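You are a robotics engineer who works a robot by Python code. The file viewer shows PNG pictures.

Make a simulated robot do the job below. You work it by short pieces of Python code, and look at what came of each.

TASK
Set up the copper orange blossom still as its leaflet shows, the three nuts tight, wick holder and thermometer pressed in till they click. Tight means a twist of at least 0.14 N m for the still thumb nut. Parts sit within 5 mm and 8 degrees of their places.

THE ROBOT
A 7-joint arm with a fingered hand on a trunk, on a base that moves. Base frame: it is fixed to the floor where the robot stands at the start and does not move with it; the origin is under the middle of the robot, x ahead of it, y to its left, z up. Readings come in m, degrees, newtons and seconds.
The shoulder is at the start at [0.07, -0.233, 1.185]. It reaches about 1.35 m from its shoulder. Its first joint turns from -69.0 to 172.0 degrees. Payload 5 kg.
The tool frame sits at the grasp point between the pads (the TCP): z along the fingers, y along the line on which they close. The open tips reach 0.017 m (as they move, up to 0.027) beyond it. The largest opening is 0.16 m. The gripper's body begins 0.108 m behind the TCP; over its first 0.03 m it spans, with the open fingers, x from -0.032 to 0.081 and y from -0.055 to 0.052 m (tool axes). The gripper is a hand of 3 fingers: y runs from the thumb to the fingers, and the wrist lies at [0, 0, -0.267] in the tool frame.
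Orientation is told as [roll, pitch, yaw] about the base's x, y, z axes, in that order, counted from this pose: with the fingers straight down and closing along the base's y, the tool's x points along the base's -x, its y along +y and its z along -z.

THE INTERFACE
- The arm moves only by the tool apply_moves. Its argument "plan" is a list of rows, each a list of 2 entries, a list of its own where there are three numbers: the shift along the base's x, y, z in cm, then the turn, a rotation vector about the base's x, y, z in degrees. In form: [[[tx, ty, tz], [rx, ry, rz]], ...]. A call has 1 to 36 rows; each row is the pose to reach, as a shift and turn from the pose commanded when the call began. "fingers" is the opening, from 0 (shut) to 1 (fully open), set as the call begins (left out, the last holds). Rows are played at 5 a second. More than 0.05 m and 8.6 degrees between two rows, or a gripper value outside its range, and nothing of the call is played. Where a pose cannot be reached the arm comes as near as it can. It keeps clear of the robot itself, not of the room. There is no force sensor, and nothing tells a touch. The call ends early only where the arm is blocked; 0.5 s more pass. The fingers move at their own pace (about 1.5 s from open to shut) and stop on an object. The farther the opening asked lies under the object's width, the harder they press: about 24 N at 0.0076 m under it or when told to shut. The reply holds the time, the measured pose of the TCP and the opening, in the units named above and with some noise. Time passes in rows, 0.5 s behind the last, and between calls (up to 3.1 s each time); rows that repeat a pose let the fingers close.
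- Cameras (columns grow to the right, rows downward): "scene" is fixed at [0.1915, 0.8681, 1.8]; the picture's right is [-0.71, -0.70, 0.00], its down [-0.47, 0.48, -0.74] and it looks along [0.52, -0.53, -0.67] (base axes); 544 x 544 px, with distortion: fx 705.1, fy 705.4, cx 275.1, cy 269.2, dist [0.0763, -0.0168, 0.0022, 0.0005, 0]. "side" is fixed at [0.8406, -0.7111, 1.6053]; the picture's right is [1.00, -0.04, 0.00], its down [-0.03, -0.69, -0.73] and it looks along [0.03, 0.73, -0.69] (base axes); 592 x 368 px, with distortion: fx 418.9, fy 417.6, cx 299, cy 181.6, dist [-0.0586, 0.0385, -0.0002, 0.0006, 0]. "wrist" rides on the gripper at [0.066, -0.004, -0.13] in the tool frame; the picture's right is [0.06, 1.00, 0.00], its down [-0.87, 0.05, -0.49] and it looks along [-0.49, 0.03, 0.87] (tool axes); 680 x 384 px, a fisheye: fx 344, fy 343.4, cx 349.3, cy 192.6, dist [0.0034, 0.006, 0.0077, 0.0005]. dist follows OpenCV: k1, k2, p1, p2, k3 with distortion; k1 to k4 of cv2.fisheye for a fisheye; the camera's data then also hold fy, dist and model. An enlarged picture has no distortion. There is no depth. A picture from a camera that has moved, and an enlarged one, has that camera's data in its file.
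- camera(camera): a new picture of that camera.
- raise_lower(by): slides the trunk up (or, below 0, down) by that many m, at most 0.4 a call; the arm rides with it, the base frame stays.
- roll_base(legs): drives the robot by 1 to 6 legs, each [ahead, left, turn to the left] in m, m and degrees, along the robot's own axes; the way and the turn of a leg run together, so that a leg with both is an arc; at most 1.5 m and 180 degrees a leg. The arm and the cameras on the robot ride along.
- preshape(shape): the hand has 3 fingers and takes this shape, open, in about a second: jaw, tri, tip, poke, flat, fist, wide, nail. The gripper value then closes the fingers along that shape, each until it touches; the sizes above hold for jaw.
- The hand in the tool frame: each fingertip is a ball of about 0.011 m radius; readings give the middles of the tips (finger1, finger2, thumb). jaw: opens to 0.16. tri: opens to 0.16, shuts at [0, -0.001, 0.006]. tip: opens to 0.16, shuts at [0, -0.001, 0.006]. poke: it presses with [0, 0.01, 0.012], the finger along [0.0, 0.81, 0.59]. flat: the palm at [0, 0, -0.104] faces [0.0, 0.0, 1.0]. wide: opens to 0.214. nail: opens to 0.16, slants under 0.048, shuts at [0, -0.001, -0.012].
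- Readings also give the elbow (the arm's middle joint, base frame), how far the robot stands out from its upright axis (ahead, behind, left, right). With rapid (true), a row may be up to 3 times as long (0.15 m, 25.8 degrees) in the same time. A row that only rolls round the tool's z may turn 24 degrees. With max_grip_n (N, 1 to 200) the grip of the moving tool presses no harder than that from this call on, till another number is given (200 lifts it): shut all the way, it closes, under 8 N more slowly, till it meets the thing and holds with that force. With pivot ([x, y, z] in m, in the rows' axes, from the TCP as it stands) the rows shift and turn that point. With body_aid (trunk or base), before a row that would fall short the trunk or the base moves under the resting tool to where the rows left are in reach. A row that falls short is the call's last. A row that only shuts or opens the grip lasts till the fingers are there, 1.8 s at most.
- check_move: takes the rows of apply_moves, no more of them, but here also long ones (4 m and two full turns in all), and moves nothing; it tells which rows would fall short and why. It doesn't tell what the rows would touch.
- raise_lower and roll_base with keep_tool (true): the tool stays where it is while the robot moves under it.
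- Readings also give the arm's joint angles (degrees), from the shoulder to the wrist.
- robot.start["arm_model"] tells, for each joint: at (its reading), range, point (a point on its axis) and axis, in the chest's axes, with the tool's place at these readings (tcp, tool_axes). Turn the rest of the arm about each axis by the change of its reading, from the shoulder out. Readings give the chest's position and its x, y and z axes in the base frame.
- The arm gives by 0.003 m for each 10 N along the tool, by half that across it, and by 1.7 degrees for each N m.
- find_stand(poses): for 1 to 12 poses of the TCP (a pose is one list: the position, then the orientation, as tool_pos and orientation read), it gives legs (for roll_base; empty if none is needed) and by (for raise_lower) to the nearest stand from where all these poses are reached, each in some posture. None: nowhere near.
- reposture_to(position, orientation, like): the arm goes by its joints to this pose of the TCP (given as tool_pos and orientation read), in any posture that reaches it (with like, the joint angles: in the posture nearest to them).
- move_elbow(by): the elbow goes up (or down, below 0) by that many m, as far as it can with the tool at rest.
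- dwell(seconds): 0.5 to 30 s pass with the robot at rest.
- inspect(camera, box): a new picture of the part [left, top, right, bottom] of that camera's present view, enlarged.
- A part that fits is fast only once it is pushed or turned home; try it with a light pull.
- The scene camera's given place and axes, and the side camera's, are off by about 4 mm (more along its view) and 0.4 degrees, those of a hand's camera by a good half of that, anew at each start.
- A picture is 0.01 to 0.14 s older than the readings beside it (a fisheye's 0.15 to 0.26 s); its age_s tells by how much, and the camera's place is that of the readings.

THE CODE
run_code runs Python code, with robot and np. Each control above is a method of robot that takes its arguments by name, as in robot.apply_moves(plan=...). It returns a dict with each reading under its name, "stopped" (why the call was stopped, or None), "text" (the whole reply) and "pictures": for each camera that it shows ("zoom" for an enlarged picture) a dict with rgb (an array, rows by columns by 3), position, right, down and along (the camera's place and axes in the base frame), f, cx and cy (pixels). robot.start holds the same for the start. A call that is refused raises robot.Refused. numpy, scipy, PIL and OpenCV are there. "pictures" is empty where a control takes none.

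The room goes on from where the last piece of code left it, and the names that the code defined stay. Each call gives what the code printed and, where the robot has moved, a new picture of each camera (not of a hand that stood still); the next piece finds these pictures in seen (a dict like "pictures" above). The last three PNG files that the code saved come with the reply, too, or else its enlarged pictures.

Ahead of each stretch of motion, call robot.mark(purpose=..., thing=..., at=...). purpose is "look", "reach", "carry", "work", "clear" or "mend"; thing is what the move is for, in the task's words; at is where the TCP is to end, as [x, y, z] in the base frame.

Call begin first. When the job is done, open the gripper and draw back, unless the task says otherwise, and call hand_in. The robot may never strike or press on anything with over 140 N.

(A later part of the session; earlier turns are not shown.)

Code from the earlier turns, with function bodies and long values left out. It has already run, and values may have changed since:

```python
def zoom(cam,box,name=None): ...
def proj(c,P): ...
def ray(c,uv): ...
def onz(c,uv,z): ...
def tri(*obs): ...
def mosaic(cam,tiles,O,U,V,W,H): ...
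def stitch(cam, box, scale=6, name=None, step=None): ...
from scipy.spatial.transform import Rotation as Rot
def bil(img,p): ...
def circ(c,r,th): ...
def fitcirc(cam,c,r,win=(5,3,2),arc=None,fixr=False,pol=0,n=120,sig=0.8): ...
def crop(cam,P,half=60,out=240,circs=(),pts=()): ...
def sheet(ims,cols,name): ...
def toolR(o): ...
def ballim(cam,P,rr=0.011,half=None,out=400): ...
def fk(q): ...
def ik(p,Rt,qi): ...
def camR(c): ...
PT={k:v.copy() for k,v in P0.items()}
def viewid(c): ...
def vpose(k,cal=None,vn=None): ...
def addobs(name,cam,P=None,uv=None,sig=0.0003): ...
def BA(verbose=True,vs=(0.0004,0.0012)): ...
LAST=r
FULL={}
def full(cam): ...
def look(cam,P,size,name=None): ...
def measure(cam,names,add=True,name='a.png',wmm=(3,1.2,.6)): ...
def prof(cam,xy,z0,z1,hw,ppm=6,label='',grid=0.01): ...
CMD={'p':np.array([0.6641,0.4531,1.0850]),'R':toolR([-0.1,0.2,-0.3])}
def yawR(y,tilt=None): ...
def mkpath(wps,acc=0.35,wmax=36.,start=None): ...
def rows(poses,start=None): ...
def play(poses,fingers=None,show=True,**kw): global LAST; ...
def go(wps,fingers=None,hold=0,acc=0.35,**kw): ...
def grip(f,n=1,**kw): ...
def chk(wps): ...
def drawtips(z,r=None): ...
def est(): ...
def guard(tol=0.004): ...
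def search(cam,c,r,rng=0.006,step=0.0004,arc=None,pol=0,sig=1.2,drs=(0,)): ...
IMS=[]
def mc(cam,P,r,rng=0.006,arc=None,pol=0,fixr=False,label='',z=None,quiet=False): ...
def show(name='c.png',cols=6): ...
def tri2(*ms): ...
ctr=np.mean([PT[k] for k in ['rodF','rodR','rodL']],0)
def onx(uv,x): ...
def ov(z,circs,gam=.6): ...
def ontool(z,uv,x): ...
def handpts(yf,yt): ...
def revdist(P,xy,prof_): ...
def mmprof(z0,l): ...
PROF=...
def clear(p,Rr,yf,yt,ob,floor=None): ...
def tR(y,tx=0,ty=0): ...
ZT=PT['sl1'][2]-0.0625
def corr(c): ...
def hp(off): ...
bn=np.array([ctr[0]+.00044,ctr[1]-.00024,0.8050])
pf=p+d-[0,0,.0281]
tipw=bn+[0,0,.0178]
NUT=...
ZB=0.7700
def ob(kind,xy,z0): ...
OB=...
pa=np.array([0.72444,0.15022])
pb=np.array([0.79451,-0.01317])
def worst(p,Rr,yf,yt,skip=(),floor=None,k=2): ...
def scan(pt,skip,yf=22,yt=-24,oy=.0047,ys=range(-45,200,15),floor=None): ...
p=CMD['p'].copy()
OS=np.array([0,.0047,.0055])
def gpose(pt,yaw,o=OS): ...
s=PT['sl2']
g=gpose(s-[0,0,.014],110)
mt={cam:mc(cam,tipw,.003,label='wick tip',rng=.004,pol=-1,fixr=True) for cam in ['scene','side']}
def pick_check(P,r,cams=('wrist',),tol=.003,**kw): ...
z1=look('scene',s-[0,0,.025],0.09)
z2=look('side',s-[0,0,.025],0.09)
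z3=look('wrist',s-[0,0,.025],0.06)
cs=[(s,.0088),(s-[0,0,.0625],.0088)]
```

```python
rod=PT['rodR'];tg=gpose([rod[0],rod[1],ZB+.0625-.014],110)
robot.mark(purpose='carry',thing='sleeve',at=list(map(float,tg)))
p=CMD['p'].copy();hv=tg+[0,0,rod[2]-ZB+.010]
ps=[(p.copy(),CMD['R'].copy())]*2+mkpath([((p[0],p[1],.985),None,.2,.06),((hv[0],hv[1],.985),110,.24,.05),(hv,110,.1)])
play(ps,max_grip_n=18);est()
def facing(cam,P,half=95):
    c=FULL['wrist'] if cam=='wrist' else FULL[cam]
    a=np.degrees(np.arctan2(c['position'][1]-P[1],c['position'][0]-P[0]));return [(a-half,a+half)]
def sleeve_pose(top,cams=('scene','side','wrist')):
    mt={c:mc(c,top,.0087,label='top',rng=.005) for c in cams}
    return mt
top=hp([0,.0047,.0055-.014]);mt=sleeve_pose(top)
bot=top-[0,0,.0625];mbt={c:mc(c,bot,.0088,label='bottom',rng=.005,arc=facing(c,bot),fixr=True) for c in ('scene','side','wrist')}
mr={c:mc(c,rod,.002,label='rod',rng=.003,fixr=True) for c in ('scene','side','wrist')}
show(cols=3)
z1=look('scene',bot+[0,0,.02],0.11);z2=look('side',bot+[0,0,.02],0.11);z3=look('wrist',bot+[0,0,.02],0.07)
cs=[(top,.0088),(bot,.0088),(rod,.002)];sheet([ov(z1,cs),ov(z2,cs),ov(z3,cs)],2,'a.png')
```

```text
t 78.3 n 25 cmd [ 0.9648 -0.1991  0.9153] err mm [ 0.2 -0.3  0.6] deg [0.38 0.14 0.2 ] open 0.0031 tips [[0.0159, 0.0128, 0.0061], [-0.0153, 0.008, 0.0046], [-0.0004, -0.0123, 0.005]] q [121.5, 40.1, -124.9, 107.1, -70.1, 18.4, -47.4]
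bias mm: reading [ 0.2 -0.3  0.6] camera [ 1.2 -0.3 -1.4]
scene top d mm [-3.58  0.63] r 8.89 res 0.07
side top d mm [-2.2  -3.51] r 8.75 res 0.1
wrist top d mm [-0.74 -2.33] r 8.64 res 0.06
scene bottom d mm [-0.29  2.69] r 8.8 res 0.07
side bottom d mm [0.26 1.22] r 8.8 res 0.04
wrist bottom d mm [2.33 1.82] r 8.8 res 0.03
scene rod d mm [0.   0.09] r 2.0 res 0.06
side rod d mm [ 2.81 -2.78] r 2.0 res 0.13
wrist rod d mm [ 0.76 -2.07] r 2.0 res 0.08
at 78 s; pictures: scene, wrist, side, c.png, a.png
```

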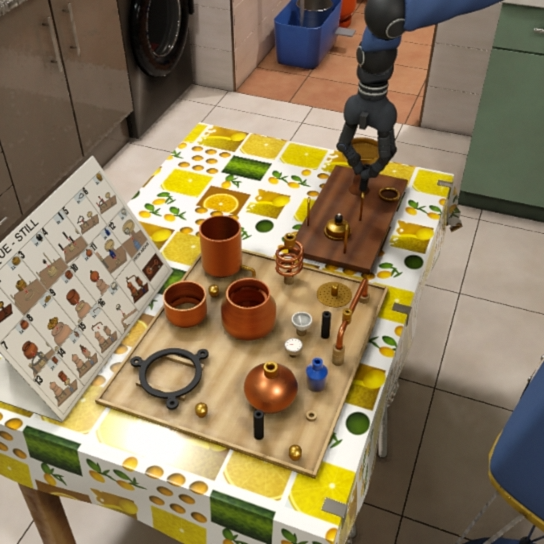

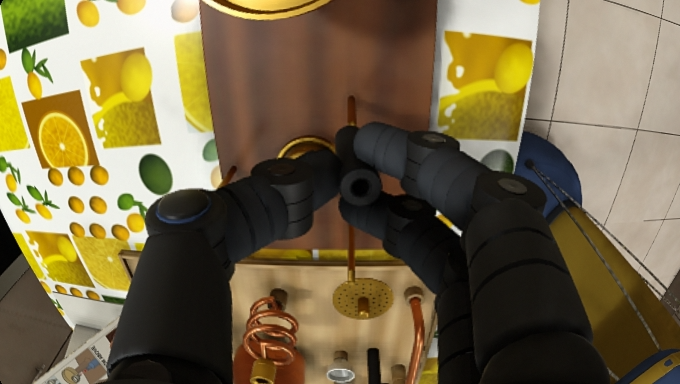

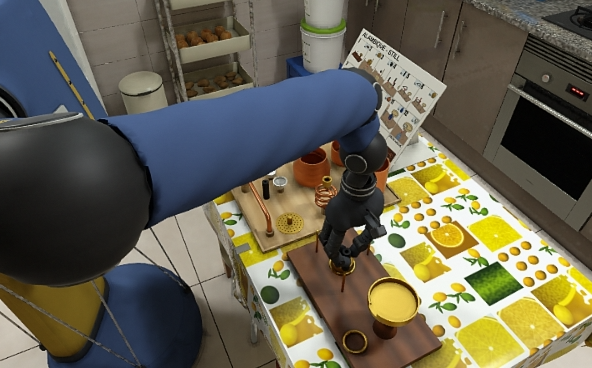

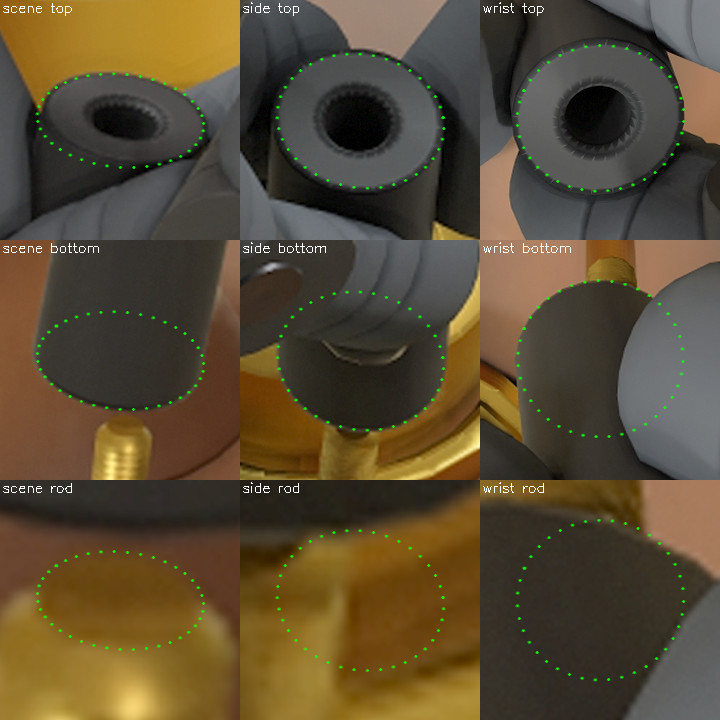

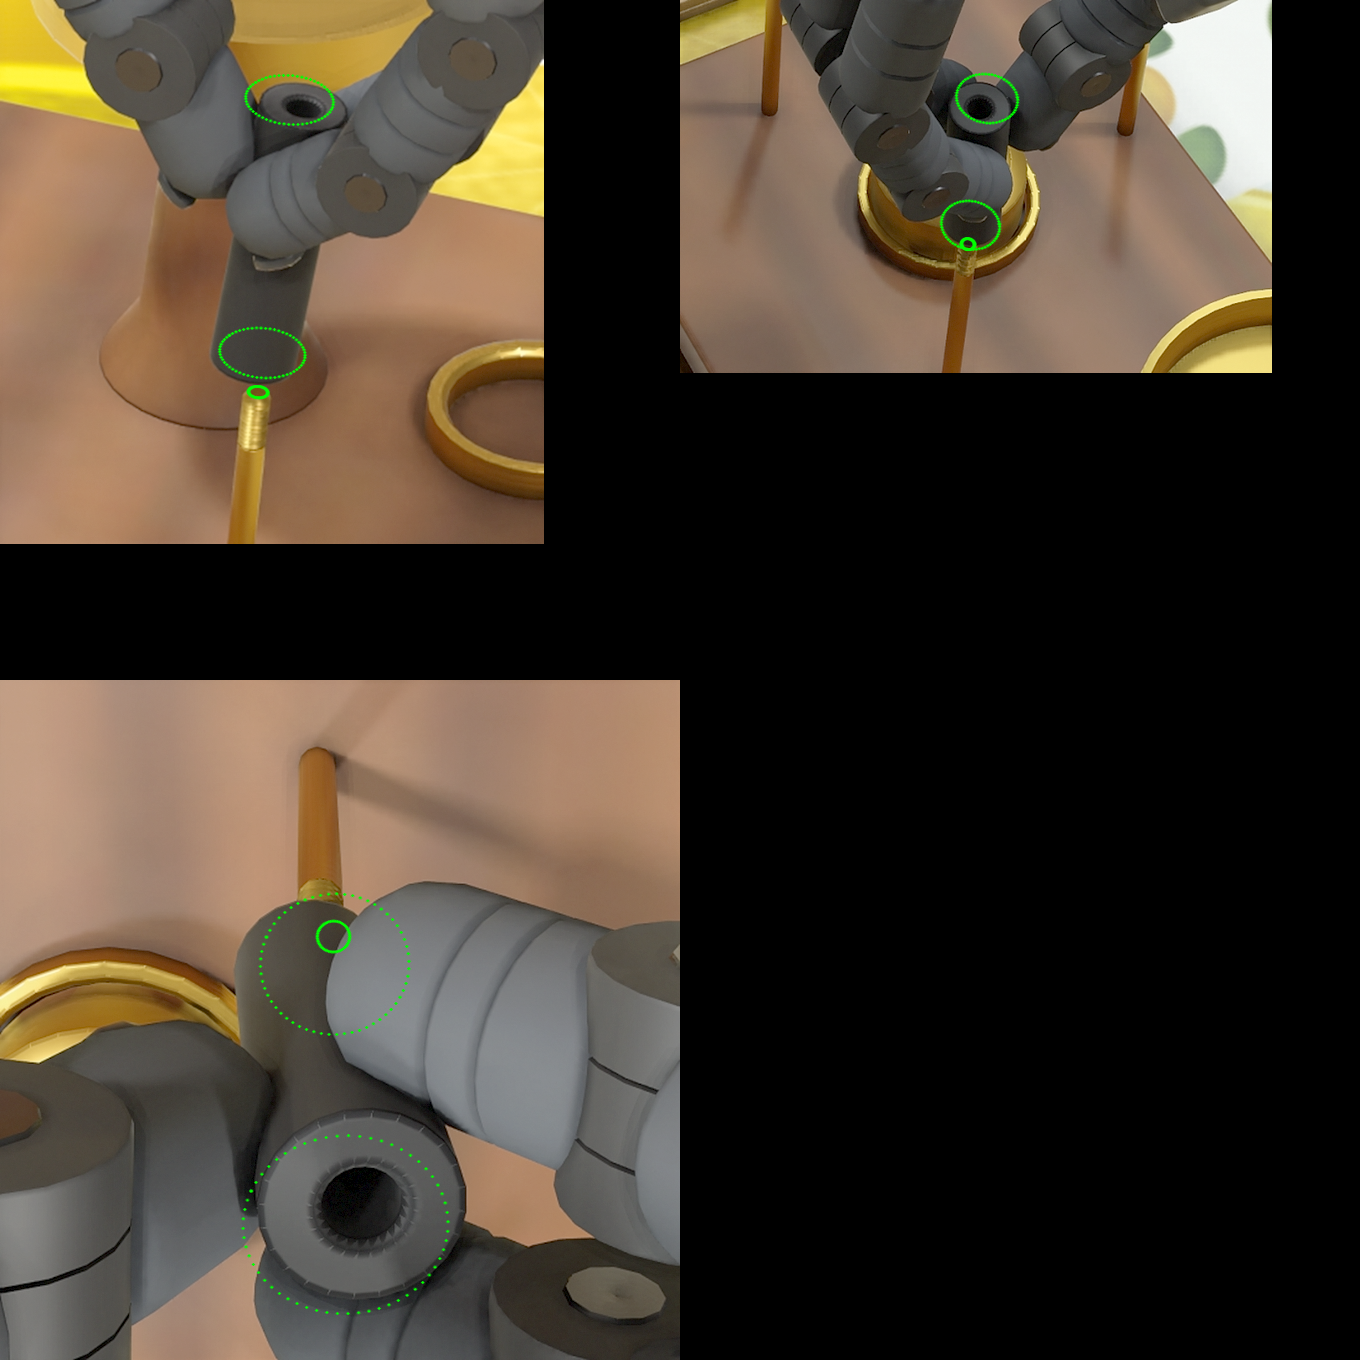

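```python
def lat2(ms):
    """xy of an upright axis from the sideways places in two pictures"""
    Am=[];bv=[]
    for z,c,r in ms:
        d=(c-z['position'])[:2];n=np.array([d[1],-d[0]])/np.linalg.norm(d);Am.append(n);bv.append(n@c[:2])
    return np.linalg.lstsq(np.array(Am),np.array(bv),rcond=None)[0]
def align(Pnow,axis,Pgoal):
    """hand pose that takes the held point Pnow to Pgoal with 'axis' upright"""
    a=axis/np.linalg.norm(axis);v=np.cross(a,[0,0,1.]);Rr=Rot.from_rotvec(v/max(np.linalg.norm(v),1e-9)*np.arcsin(np.linalg.norm(v))).as_matrix()
    return np.array(Pgoal)+Rr@(CMD['p']-Pnow),Rr@CMD['R']
def sleeve_meas(top,bot):
    mt=[mc(c,top,.0087,label='top',rng=.005) for c in ('scene','side')]
    T_,e=tri2(*mt);b0=np.array([bot[0],bot[1],T_[2]-.0624])
    mb=[mc(c,b0,.0088,label='bottom',rng=.005,arc=facing(c,b0),fixr=True) for c in ('scene','side')]
    B_=np.r_[lat2(mb),b0[2]];print('top',T_.round(4),e,'bottom',B_.round(4),'lean deg',np.degrees((T_-B_)[:2]/.0625).round(1))
    return T_,B_
T_,B_=sleeve_meas(top,bot);IMS.clear()
goal=rod+[0,0,.004];p1,R1=align(B_,T_-B_,goal)
go([(p1,R1,.03)]);est()
T_,B_=sleeve_meas(goal+[0,0,.0625],goal);print('off mm',((B_-goal)*1e3).round(2));show()
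```

```text
scene top d mm [-3.57  0.63] r 8.89 res 0.06
side top d mm [-2.22 -3.52] r 8.76 res 0.1
scene bottom d mm [1.33 0.43] r 8.8 res 0.06
side bottom d mm [0.57 2.56] r 8.8 res 0.05
top [ 0.9586 -0.2026  0.9217] [0.06 0.06] bottom [ 0.9608 -0.199   0.8593] lean deg [-2.  -3.3]
t 79.2 n 2 cmd [ 0.9664 -0.1976  0.911 ] err mm [-0.3 -0.5 -0.6] deg [0.25 0.06 0.14] open 0.0031 tips [[0.0159, 0.0128, 0.0061], [-0.0153, 0.008, 0.0046], [-0.0004, -0.0123, 0.005]] q [121.0, 37.1, -125.7, 105.2, -72.4, 19.5, -47.6]
bias mm: reading [-0.3 -0.5 -0.6] camera [0.1 0.8 0.2]
scene top d mm [ 1.75 -0.82] r 8.73 res 0.08
side top d mm [0.93 1.05] r 8.43 res 0.03
scene bottom d mm [1.61 0.51] r 8.8 res 0.06
side bottom d mm [1.45 1.46] r 8.8 res 0.04
top [ 0.9612 -0.2004  0.9187] [0.07 0.07] bottom [ 0.9617 -0.1998  0.8563] lean deg [-0.5 -0.5]
off mm [1.32 0.91 1.07]
at 79 s; pictures: scene, wrist, side, c.png
```

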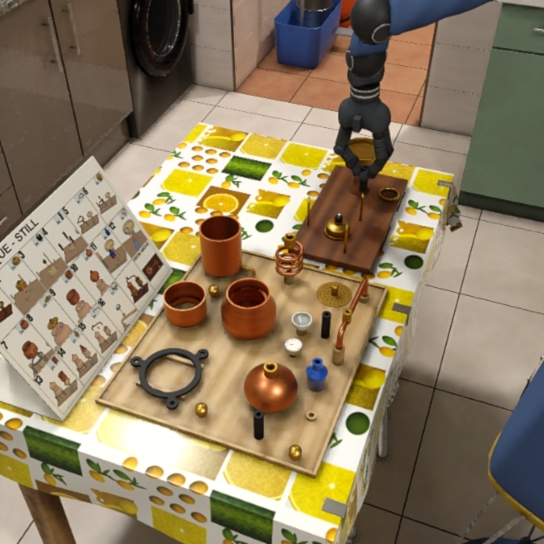

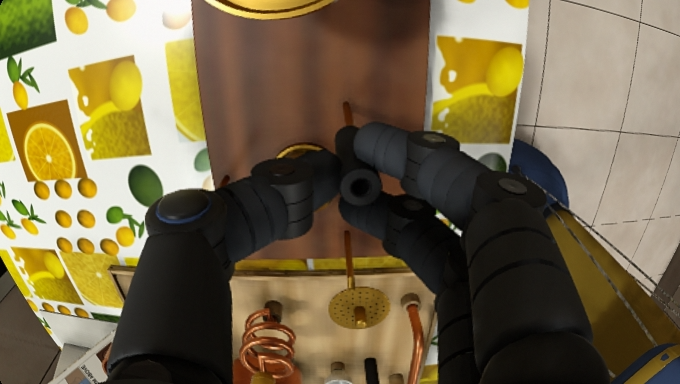

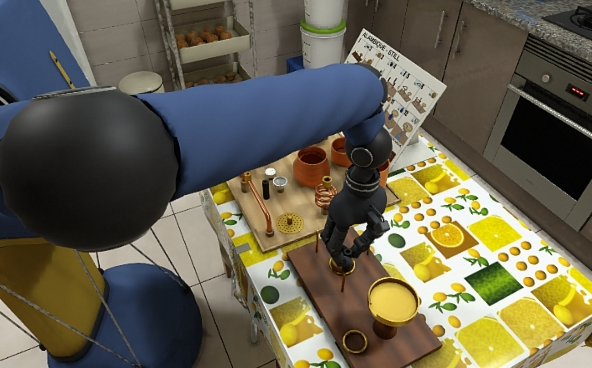

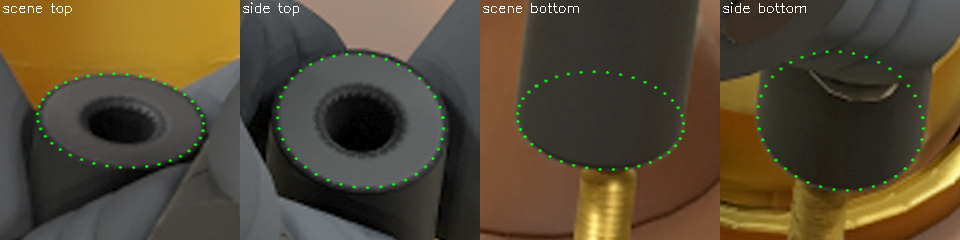

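```python
def sleeve_insert(rod,T_,B_):
    goal=rod+[0,0,.002];p1,R1=align(B_,T_-B_,goal)
    go([(p1,R1,.015,0.001),(p1-[0,0,.012],R1,.02)])
    t=goal+[0,0,.0625-.012];mt=[mc(c,t,.0087,label='top',rng=.005) for c in ('scene','side')];T2,e=tri2(*mt);print('top off',((T2-t)*1e3).round(1),e)
    guard(.003)
    if abs(T2[2]-t[2])>.002: show();raise RuntimeError('did not enter')
    p2=CMD['p']+[.6*(t[0]-T2[0]),.6*(t[1]-T2[1]),ZB+.0625-T2[2]+.0003]
    go([(p2,None,.06)]);guard(.003)
    t=np.array([rod[0],rod[1],ZB+.0625]);mt=[mc(c,t,.0087,label='top',rng=.004) for c in ('scene','side')];T2,e=tri2(*mt);print('top off',((T2-t)*1e3).round(1),e)
IMS.clear();sleeve_insert(rod,T_,B_);show()
z1=look('scene',rod-[0,0,.04],0.12);z2=look('side',rod-[0,0,.04],0.12);sheet([z1['rgb'],z2['rgb']],2,'a.png')
```

```text
t 80.7 n 5 cmd [ 0.9655 -0.198   0.8959] err mm [-0.8  0.2  0.8] deg [0.13 0.44 0.19] open 0.0031 tips [[0.0159, 0.0128, 0.0061], [-0.0153, 0.008, 0.0046], [-0.0004, -0.0123, 0.005]] q [119.8, 36.5, -125.9, 104.9, -72.4, 19.0, -47.4]
scene top d mm [-1.79  0.5 ] r 8.69 res 0.07
side top d mm [-1.56  0.83] r 8.39 res 0.05
top off [-1.7  0.6  0.1] [0.15 0.15]
t 82.5 n 7 cmd [ 0.9666 -0.1984  0.8248] err mm [ 1.3  0.8 -1. ] deg [0.1  0.53 0.19] open 0.0024 tips [[0.0153, 0.0133, 0.0067], [-0.0153, 0.008, 0.0046], [-0.0004, -0.0123, 0.005]] q [114.5, 36.1, -127.4, 104.0, -68.7, 14.4, -46.9]
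scene top d mm [ 0.41 -0.12] r 8.64 res 0.07
side top d mm [0.71 0.15] r 8.39 res 0.04
top off [ 0.5 -0.   0.1] [0.18 0.18]
at 82 s; pictures: scene, wrist, side, c.png, a.png
```

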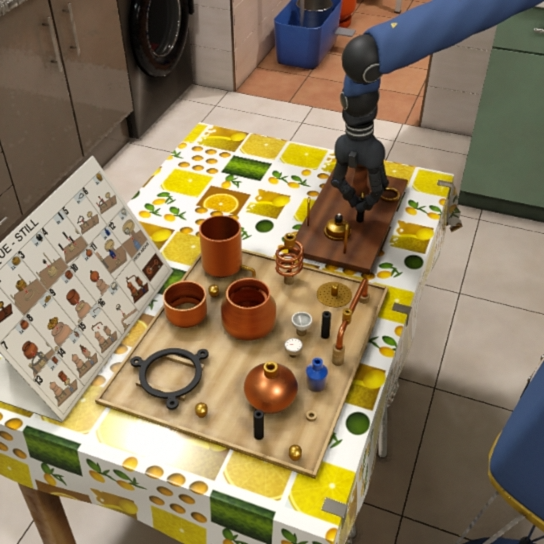

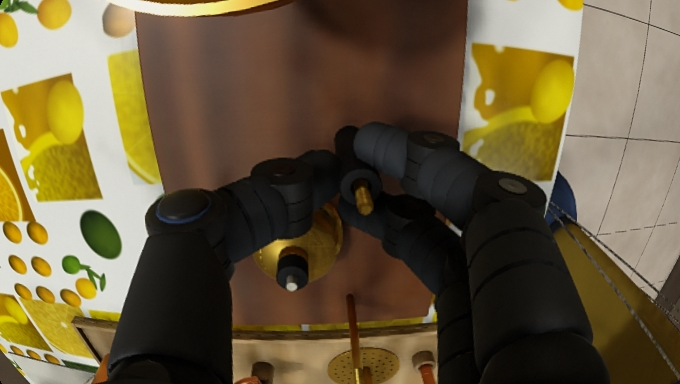

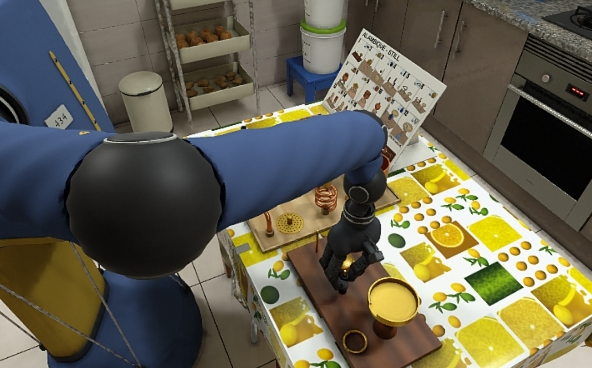

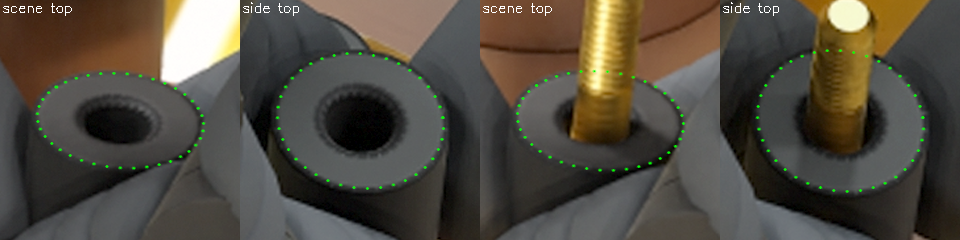

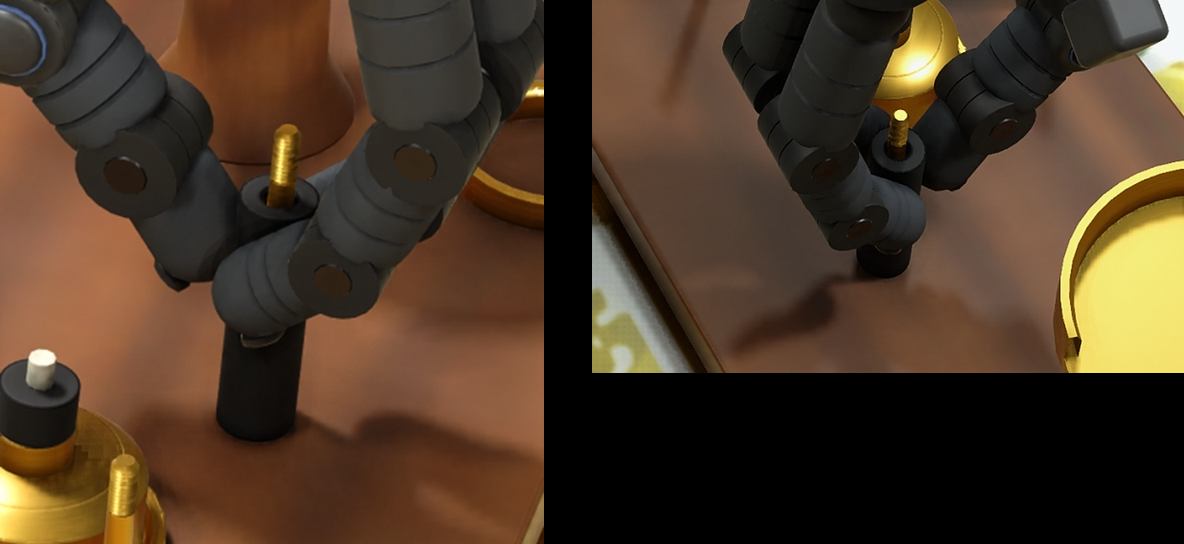

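```python
def release(thing,f,zup=0.92):
    p=CMD['p'];robot.mark(purpose='clear',thing=thing,at=[float(p[0]),float(p[1]),zup]);grip(f)
release('sleeve',.15)
OB.pop('sl2');OB['sR']=ob('sleeve',PT['rodR'],ZB)
p=CMD['p'].copy();s=PT['sl1'];OS=np.array([0,.0042,.0055]);g=gpose(s-[0,0,.014],105,OS)
robot.mark(purpose='reach',thing='sleeve',at=list(map(float,g)))
go([((p[0],p[1],.93),None,.15,.035),((g[0],g[1],.93),105,.24,.05),((g[0],g[1],.852),105,.12)])
ms=pick_check(s,.0088,('scene','wrist'))
go([(g,105,.05)]);guard(.003)
pick_check(s,.0088,('scene',))
grip(0,max_grip_n=12)
mc('scene',s,.0088,label='held')
rod=PT['rodF'];tg=gpose([rod[0],rod[1],ZB+.0625-.014],110,OS)
robot.mark(purpose='carry',thing='sleeve',at=list(map(float,tg)))
p=CMD['p'].copy();hv=tg+[0,0,rod[2]-ZB+.010]
go([((p[0],p[1],.985),None,.2,.06),((hv[0],hv[1],.985),110,.24,.05),(hv,110,.1)])
top=hp([0,.0042,.0055-.014]);T_,B_=sleeve_meas(top,top-[0,0,.0625]);print('off',(B_-rod)*1e3)
mc('scene',rod,.002,label='rod',rng=.003,fixr=True)
show()
```

```text
t 83.9 n 1 cmd [ 0.9666 -0.1984  0.8248] err mm [ 1.5  0.7 -0.6] deg [0.13 0.44 0.19] open 0.0263 tips [[0.0142, 0.0226, 0.006], [-0.0145, 0.0243, 0.0056], [-0.0003, -0.0233, 0.0036]] q [114.5, 36.1, -127.3, 104.0, -68.7, 14.4, -47.0]
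t 89.5 n 23 cmd [0.7146 0.3752 0.852 ] err mm [0.8 0.9 1.5] deg [-0.07 -0.12 -0.1 ] open 0.0257 tips [[0.0142, 0.0226, 0.006], [-0.0153, 0.0226, 0.0062], [-0.0003, -0.0233, 0.0036]] q [110.7, -11.2, -104.6, 105.8, -66.8, 14.3, 12.2]
scene check d mm [0.42 0.54] r 8.16 res 0.07
wrist check d mm [ 1.27 -2.17] r 8.85 res 0.03
t 90.9 n 5 cmd [0.7146 0.3752 0.8103] err mm [ 0.5  0.8 -0.3] deg [-0.17 -0.15 -0.2 ] open 0.0257 tips [[0.0142, 0.0226, 0.006], [-0.0153, 0.0226, 0.0062], [-0.0003, -0.0233, 0.0036]] q [108.1, -12.3, -107.5, 105.0, -65.1, 11.5, 12.0]
scene check d mm [-0.19  0.14] r 8.36 res 0.02
t 92.2 n 1 cmd [0.7146 0.3752 0.8103] err mm [0.3 0.9 0.1] deg [-0.07 -0.12 -0.1 ] open 0.0052 tips [[0.0149, 0.0151, 0.0069], [-0.0149, 0.0103, 0.0068], [0.0001, -0.0172, 0.0055]] q [108.1, -12.3, -107.5, 105.1, -65.1, 11.5, 12.0]
scene held d mm [1.79 0.68] r 8.34 res 0.06
t 97.3 n 23 cmd [ 1.0381 -0.0989  0.9152] err mm [-0.2  1.6 -1.1] deg [0. 0. 0.] open 0.0036 tips [[0.0158, 0.0139, 0.0057], [-0.0148, 0.0082, 0.0056], [0.0, -0.0124, 0.0034]] q [117.1, 28.0, -122.3, 95.1, -69.3, 21.7, -45.8]
scene top d mm [-1.56 -0.7 ] r 8.88 res 0.09
side top d mm [-1.2  -1.69] r 8.5 res 0.12
scene bottom d mm [ 1.67 -0.4 ] r 8.8 res 0.08
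side bottom d mm [1.41 0.62] r 8.8 res 0.02
top [ 1.0331 -0.1016  0.9232] [0.01 0.01] bottom [ 1.0354 -0.1002  0.8608] lean deg [-2.1 -1.2]
off [1.24210518 0.08634445 9.60359736]
scene rod d mm [-0.08  0.27] r 2.0 res 0.03
at 97 s; pictures: scene, wrist, side, c.png
```

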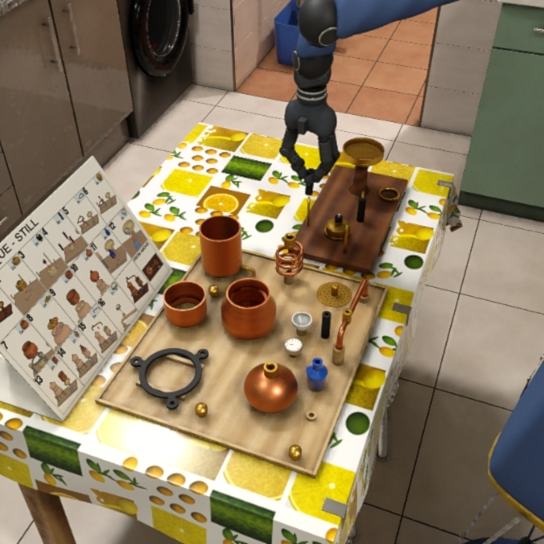

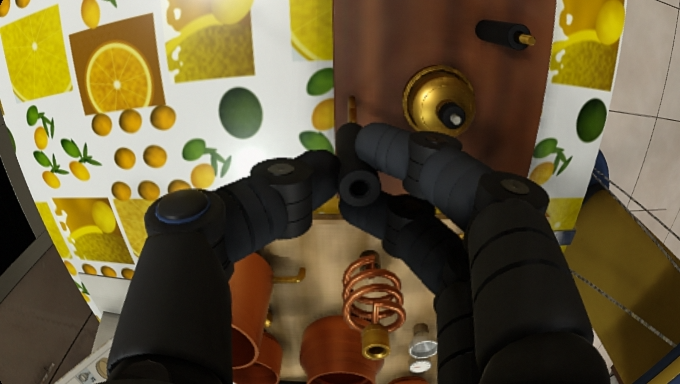

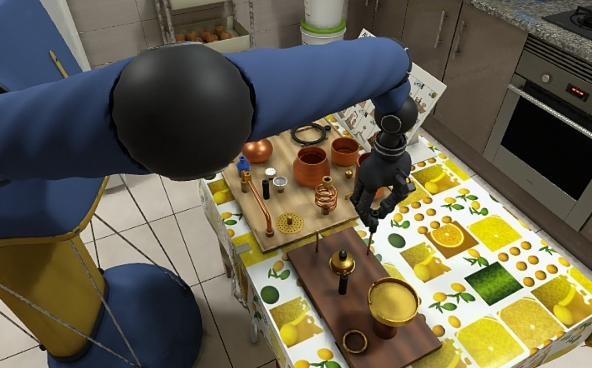

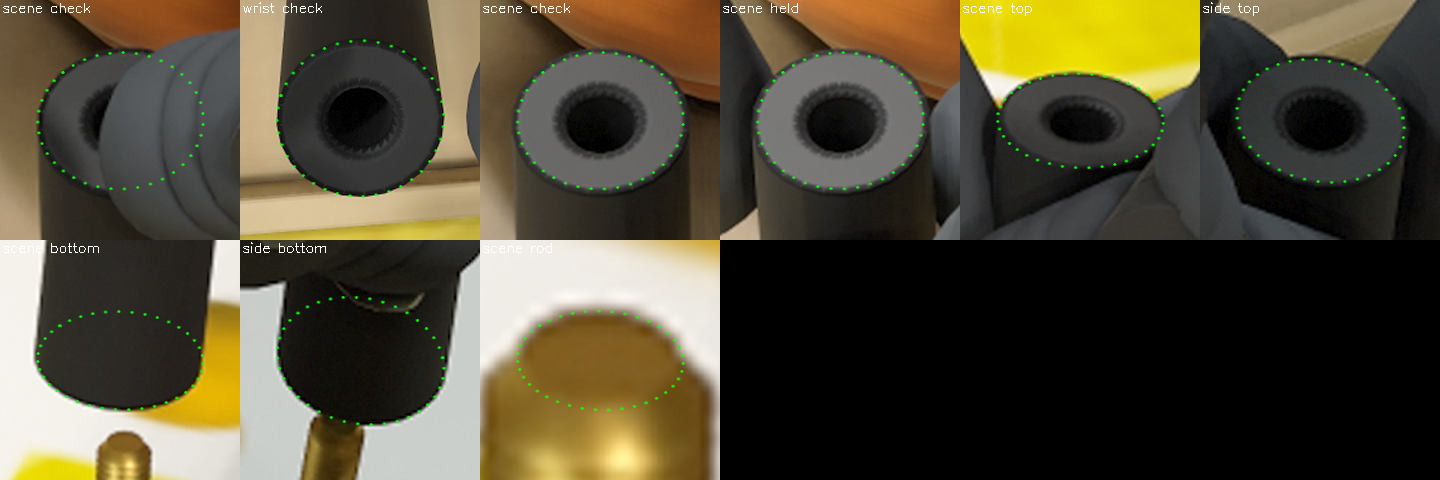

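```python
def sleeve_finish(rod,T_,B_):
    goal=rod+[0,0,.003];p1,R1=align(B_,T_-B_,goal)
    go([(p1,R1,.025)])
    T_,B_=sleeve_meas(goal+[0,0,.0625],goal);print('off mm',((B_-goal)*1e3).round(2))
    if np.linalg.norm((B_-goal)[:2])>.003: show();raise RuntimeError('far off')
    sleeve_insert(rod,T_,B_)
sleeve_finish(rod,T_,B_);show()
z1=look('scene',rod-[0,0,.04],0.12);z2=look('side',rod-[0,0,.04],0.12);sheet([z1['rgb'],z2['rgb']],2,'a.png')
for y in (10,15,20,25,30):
    Rr=yawR(y);print(y,worst(gpose(PT['sl3']-[0,0,.009],y,OS),Rr,21,-22,['sl3'],k=3))
```

```text
t 98.7 n 2 cmd [ 1.0389 -0.0978  0.9084] err mm [0.6 1.2 0.3] deg [-0.1   0.06 -0.01] open 0.0036 tips [[0.0158, 0.0139, 0.0057], [-0.0148, 0.0082, 0.0056], [0.0, -0.0124, 0.0034]] q [116.5, 26.2, -122.8, 93.1, -70.7, 23.5, -46.8]
scene top d mm [ 0.34 -0.32] r 8.71 res 0.05
side top d mm [0.2  0.26] r 8.4 res 0.04
scene bottom d mm [ 0.77 -0.07] r 8.8 res 0.02
side bottom d mm [0.63 0.66] r 8.8 res 0.03
top [ 1.0343 -0.1003  0.917 ] [0.02 0.02] bottom [ 1.0347 -0.1001  0.8546] lean deg [-0.4 -0.2]
off mm [0.49 0.25 0.39]
t 99.8 n 4 cmd [ 1.0387 -0.0978  0.895 ] err mm [ 0.5 -1.3  0.4] deg [ 0.    0.07 -0.11] open 0.0037 tips [[0.0158, 0.0139, 0.0057], [-0.0148, 0.0082, 0.0056], [0.0, -0.0124, 0.0034]] q [116.0, 25.8, -123.9, 93.0, -69.8, 23.3, -46.5]
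scene top d mm [-0.4  -0.01] r 8.72 res 0.04
side top d mm [-0.72  0.85] r 8.38 res 0.04
top off [-0.8  0.5  0.4] [0.01 0.01]
t 101.6 n 7 cmd [ 1.0392 -0.0981  0.8237] err mm [-1.   1.3 -0.4] deg [ 0.    0.07 -0.01] open 0.0034 tips [[0.0149, 0.0126, 0.0054], [-0.0149, 0.009, 0.0062], [-0.0005, -0.013, 0.0037]] q [110.8, 25.7, -124.4, 92.5, -67.0, 18.9, -45.9]
scene top d mm [-0.02 -0.15] r 8.66 res 0.07
side top d mm [-0.11  1.13] r 8.39 res 0.05
top off [-0.4  0.5  0.7] [0.15 0.15]
10 [('funnel', 2.4), ('pipe4', 12.8), ('pipe10', 13.8)]
15 [('funnel', 3.8), ('pipe4', 10.9), ('pipe3', 13.4)]
20 [('funnel', 5.5), ('pipe4', 9.2), ('pipe3', 11.9)]
25 [('funnel', 7.4), ('pipe4', 7.5), ('pipe1', 8.7)]
30 [('pipe1', 5.1), ('pipe2', 5.9), ('pipe4', 6.0)]
at 102 s; pictures: scene, wrist, side, c.png, a.png
```

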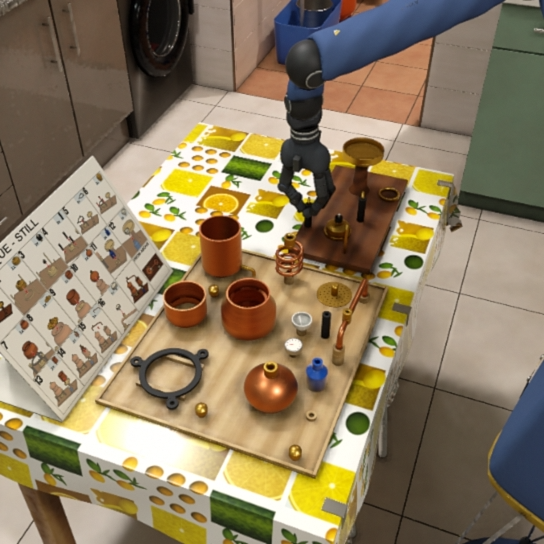

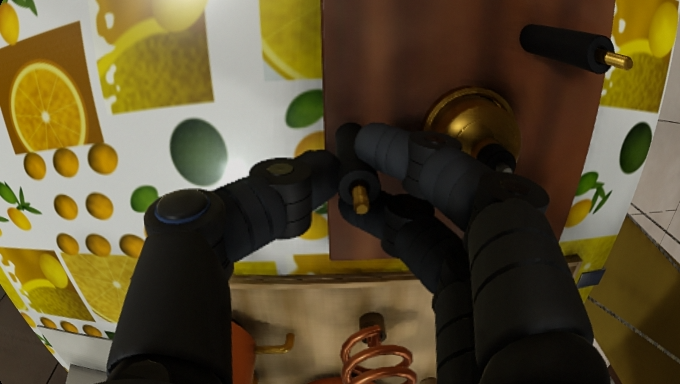

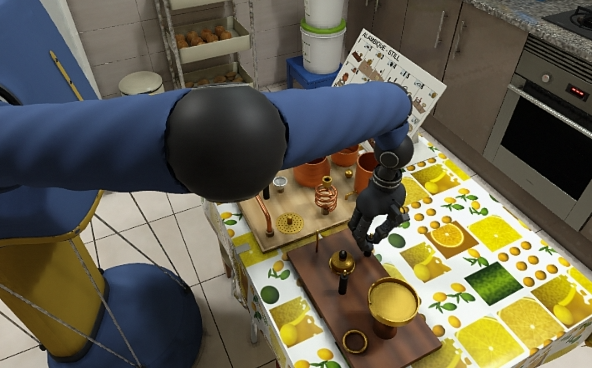

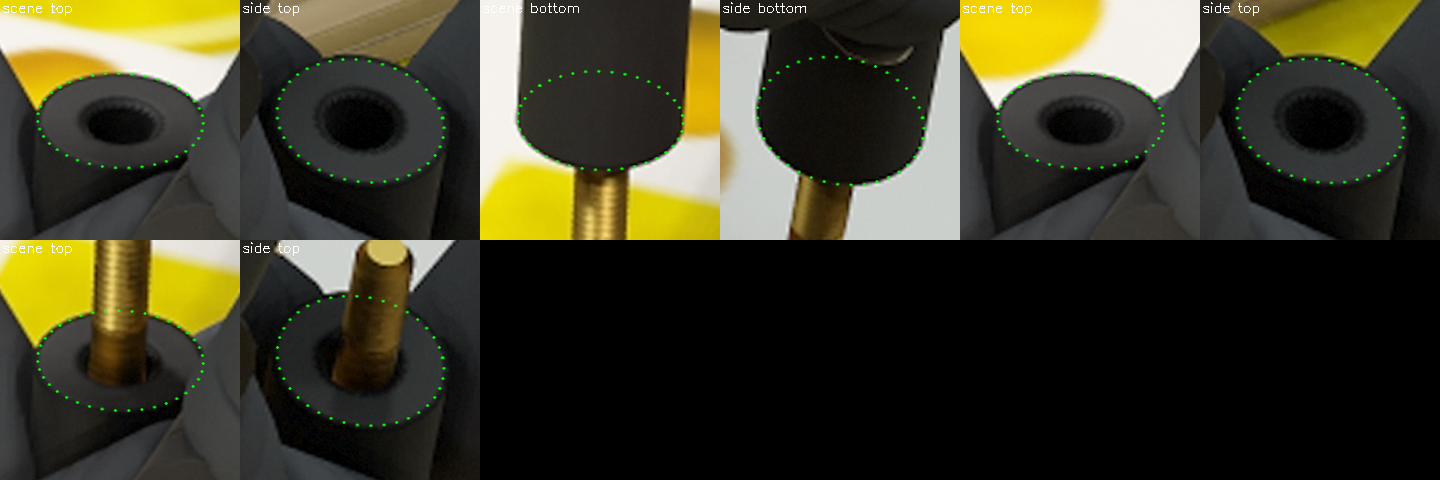

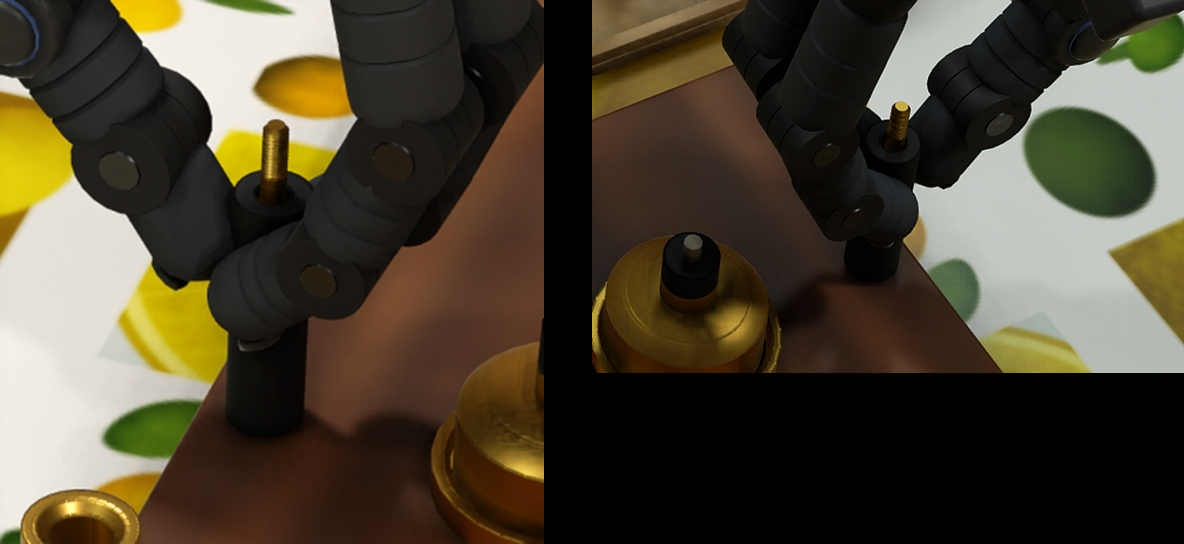

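```python
release('sleeve',.14)
OB.pop('sl1');OB['sF']=ob('sleeve',PT['rodF'],ZB)
p=CMD['p'].copy();s=PT['sl3'];g=gpose(s-[0,0,.009],24,OS)
robot.mark(purpose='reach',thing='sleeve',at=list(map(float,g)))
go([((p[0],p[1],.935),None,.15,.035),((g[0],g[1],.935),24,.22,.035),((g[0],g[1],.875),24,.1)]);est()
for cam in ['scene','side','wrist']: mc(cam,s,.0088,label='sl3',rng=.005)
mc('wrist',PT['funnel'],.0202,label='funnel',rng=.005);mc('wrist',PT['pipesock'],.009,label='pipesock',rng=.005)
show()
ft=np.array(LAST['fingertips'])*1e3
for z in (.86,.845,.83,g[2]): print(z,worst([g[0],g[1],z],yawR(24),ft[0,1],ft[2,1],['sl3'],k=3))
```

```text
t 102.9 n 1 cmd [ 1.0392 -0.0981  0.8237] err mm [-0.4  2.3  0. ] deg [ 0.    0.07 -0.01] open 0.0243 tips [[0.014, 0.0226, 0.0057], [-0.0161, 0.0225, 0.0057], [0.0002, -0.0235, 0.0048]] q [110.8, 25.7, -124.4, 92.5, -66.9, 18.9, -45.8]
t 107.6 n 21 cmd [0.7855 0.1155 0.875 ] err mm [-0.5 -0.7 -0.2] deg [0.28 0.35 0.2 ] open 0.0235 tips [[0.0157, 0.022, 0.0067], [-0.0161, 0.0225, 0.0057], [0.0002, -0.0235, 0.0048]] q [113.3, 16.0, -110.1, 122.5, -66.8, 11.9, 80.5]
bias mm: reading [-0.5 -0.7 -0.2] camera [ 0.3 -0.5 -0.1]
scene sl3 d mm [-0.09  0.04] r 8.81 res 0.07
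side sl3 d mm [ 0.14 -0.32] r 8.84 res 0.04
wrist sl3 d mm [ 1.46 -1.56] r 8.67 res 0.05
wrist funnel d mm [ 1.31 -1.5 ] r 20.02 res 0.01
wrist pipesock d mm [ 1.11 -1.84] r 8.99 res 0.03
0.86 [('pipe4', 8.0), ('pipe3', 13.8), ('pipe2', 16.2)]
0.845 [('pipe4', 8.0), ('pipe3', 10.5), ('pipe2', 11.5)]
0.83 [('pipe4', 8.0), ('pipe2', 9.7), ('pipe1', 10.0)]
0.8153736677939697 [('funnel', 7.3), ('pipe4', 8.0), ('pipe1', 9.4)]
at 108 s; pictures: scene, wrist, side, c.png
```

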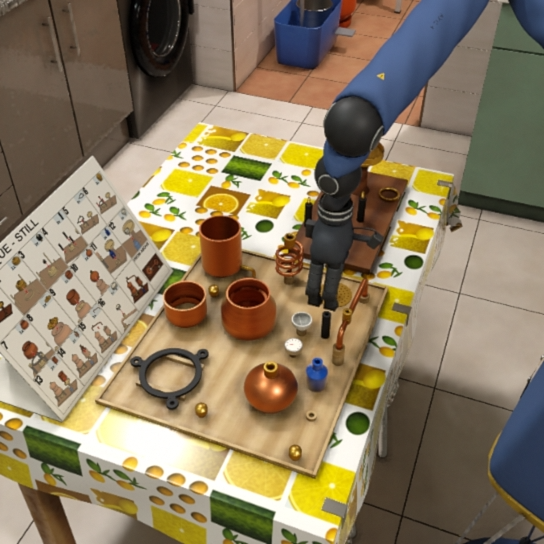

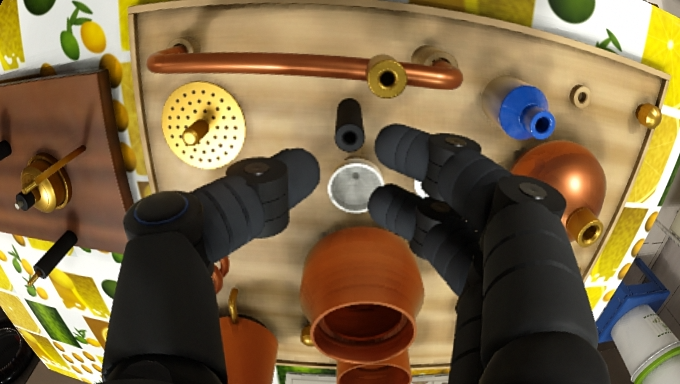

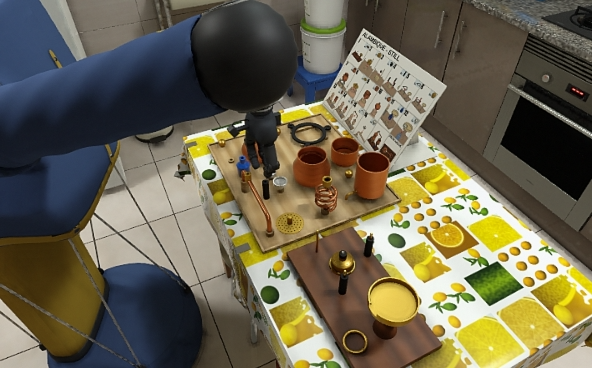

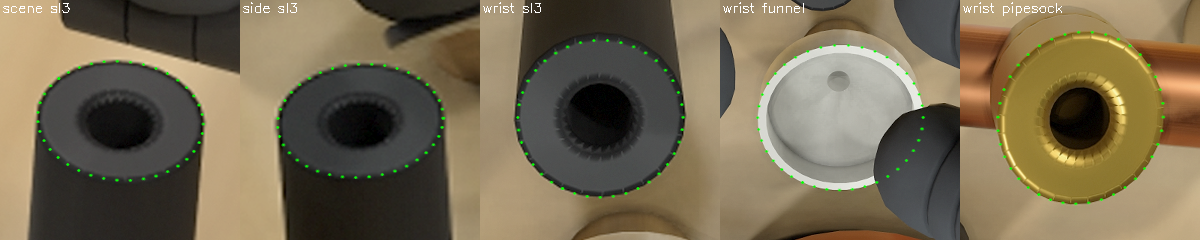

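```python
CMD['p']+=np.array([-.0011,.0013,0])
go([((g[0],g[1],.85),24,.05,.005),(g,24,.05)]);guard(.004)
pick_check(s,.0088,('wrist',))
grip(0,max_grip_n=12)
mc('wrist',s,.0088,label='held')
rod=PT['rodL'];tg=gpose([rod[0],rod[1],ZB+.0625-.009],24,OS)
robot.mark(purpose='carry',thing='sleeve',at=list(map(float,tg)))
p=CMD['p'].copy();hv=tg+[0,0,rod[2]-ZB+.010]
go([((p[0],p[1],.955),None,.16,.025),((hv[0],hv[1],.955),24,.2,.025),(hv,24,.1)])
top=hp([0,.0042,.0055-.009]);bot=top-[0,0,.0625]
mt={c:mc(c,top,.0087,label='top',rng=.005) for c in ('scene','side','wrist')}
mbt={c:mc(c,bot,.0088,label='bottom',rng=.005,arc=facing(c,bot),fixr=True) for c in ('scene','side','wrist')}
mc('scene',rod,.002,label='rod',rng=.003,fixr=True)
show()
```

```text
t 109.6 n 7 cmd [0.7855 0.1155 0.8154] err mm [ 1.3  1.6 -1. ] deg [0.28 0.35 0.2 ] open 0.0235 tips [[0.0157, 0.022, 0.0067], [-0.0161, 0.0225, 0.0057], [0.0002, -0.0235, 0.0048]] q [108.9, 14.9, -113.3, 121.5, -65.1, 6.4, 79.8]
wrist check d mm [ 0.72 -1.31] r 8.69 res 0.05
t 110.9 n 1 cmd [0.7855 0.1155 0.8154] err mm [ 1.4  1.6 -1.1] deg [0.28 0.35 0.2 ] open 0.0058 tips [[0.0157, 0.0127, 0.0059], [-0.0153, 0.0122, 0.0062], [-0.0003, -0.014, 0.0044]] q [108.9, 14.9, -113.3, 121.5, -65.1, 6.4, 79.8]
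wrist held d mm [ 0.16 -1.69] r 8.43 res 0.03
t 114.4 n 15 cmd [ 0.9121 -0.0905  0.9202] err mm [ 0.6 -0.4 -0.5] deg [0.28 0.35 0.2 ] open 0.0053 tips [[0.0157, 0.0127, 0.0059], [-0.015, 0.0086, 0.005], [0.0, -0.0123, 0.0035]] q [119.1, 34.4, -118.0, 114.0, -70.7, 17.4, 52.3]
scene top d mm [ 3.7 -0.6] r 8.38 res 0.05
side top d mm [-1.52  1.69] r 8.61 res 0.06
wrist top d mm [-1.04  1.05] r 8.54 res 0.06
scene bottom d mm [ 1.06 -2.62] r 8.8 res 0.05
side bottom d mm [ 0.51 -0.73] r 8.8 res 0.05
wrist bottom d mm [ 0.39 -2.57] r 8.8 res 0.04
scene rod d mm [-1.79  3.34] r 2.0 res 0.12
at 114 s; pictures: scene, wrist, side, c.png
```

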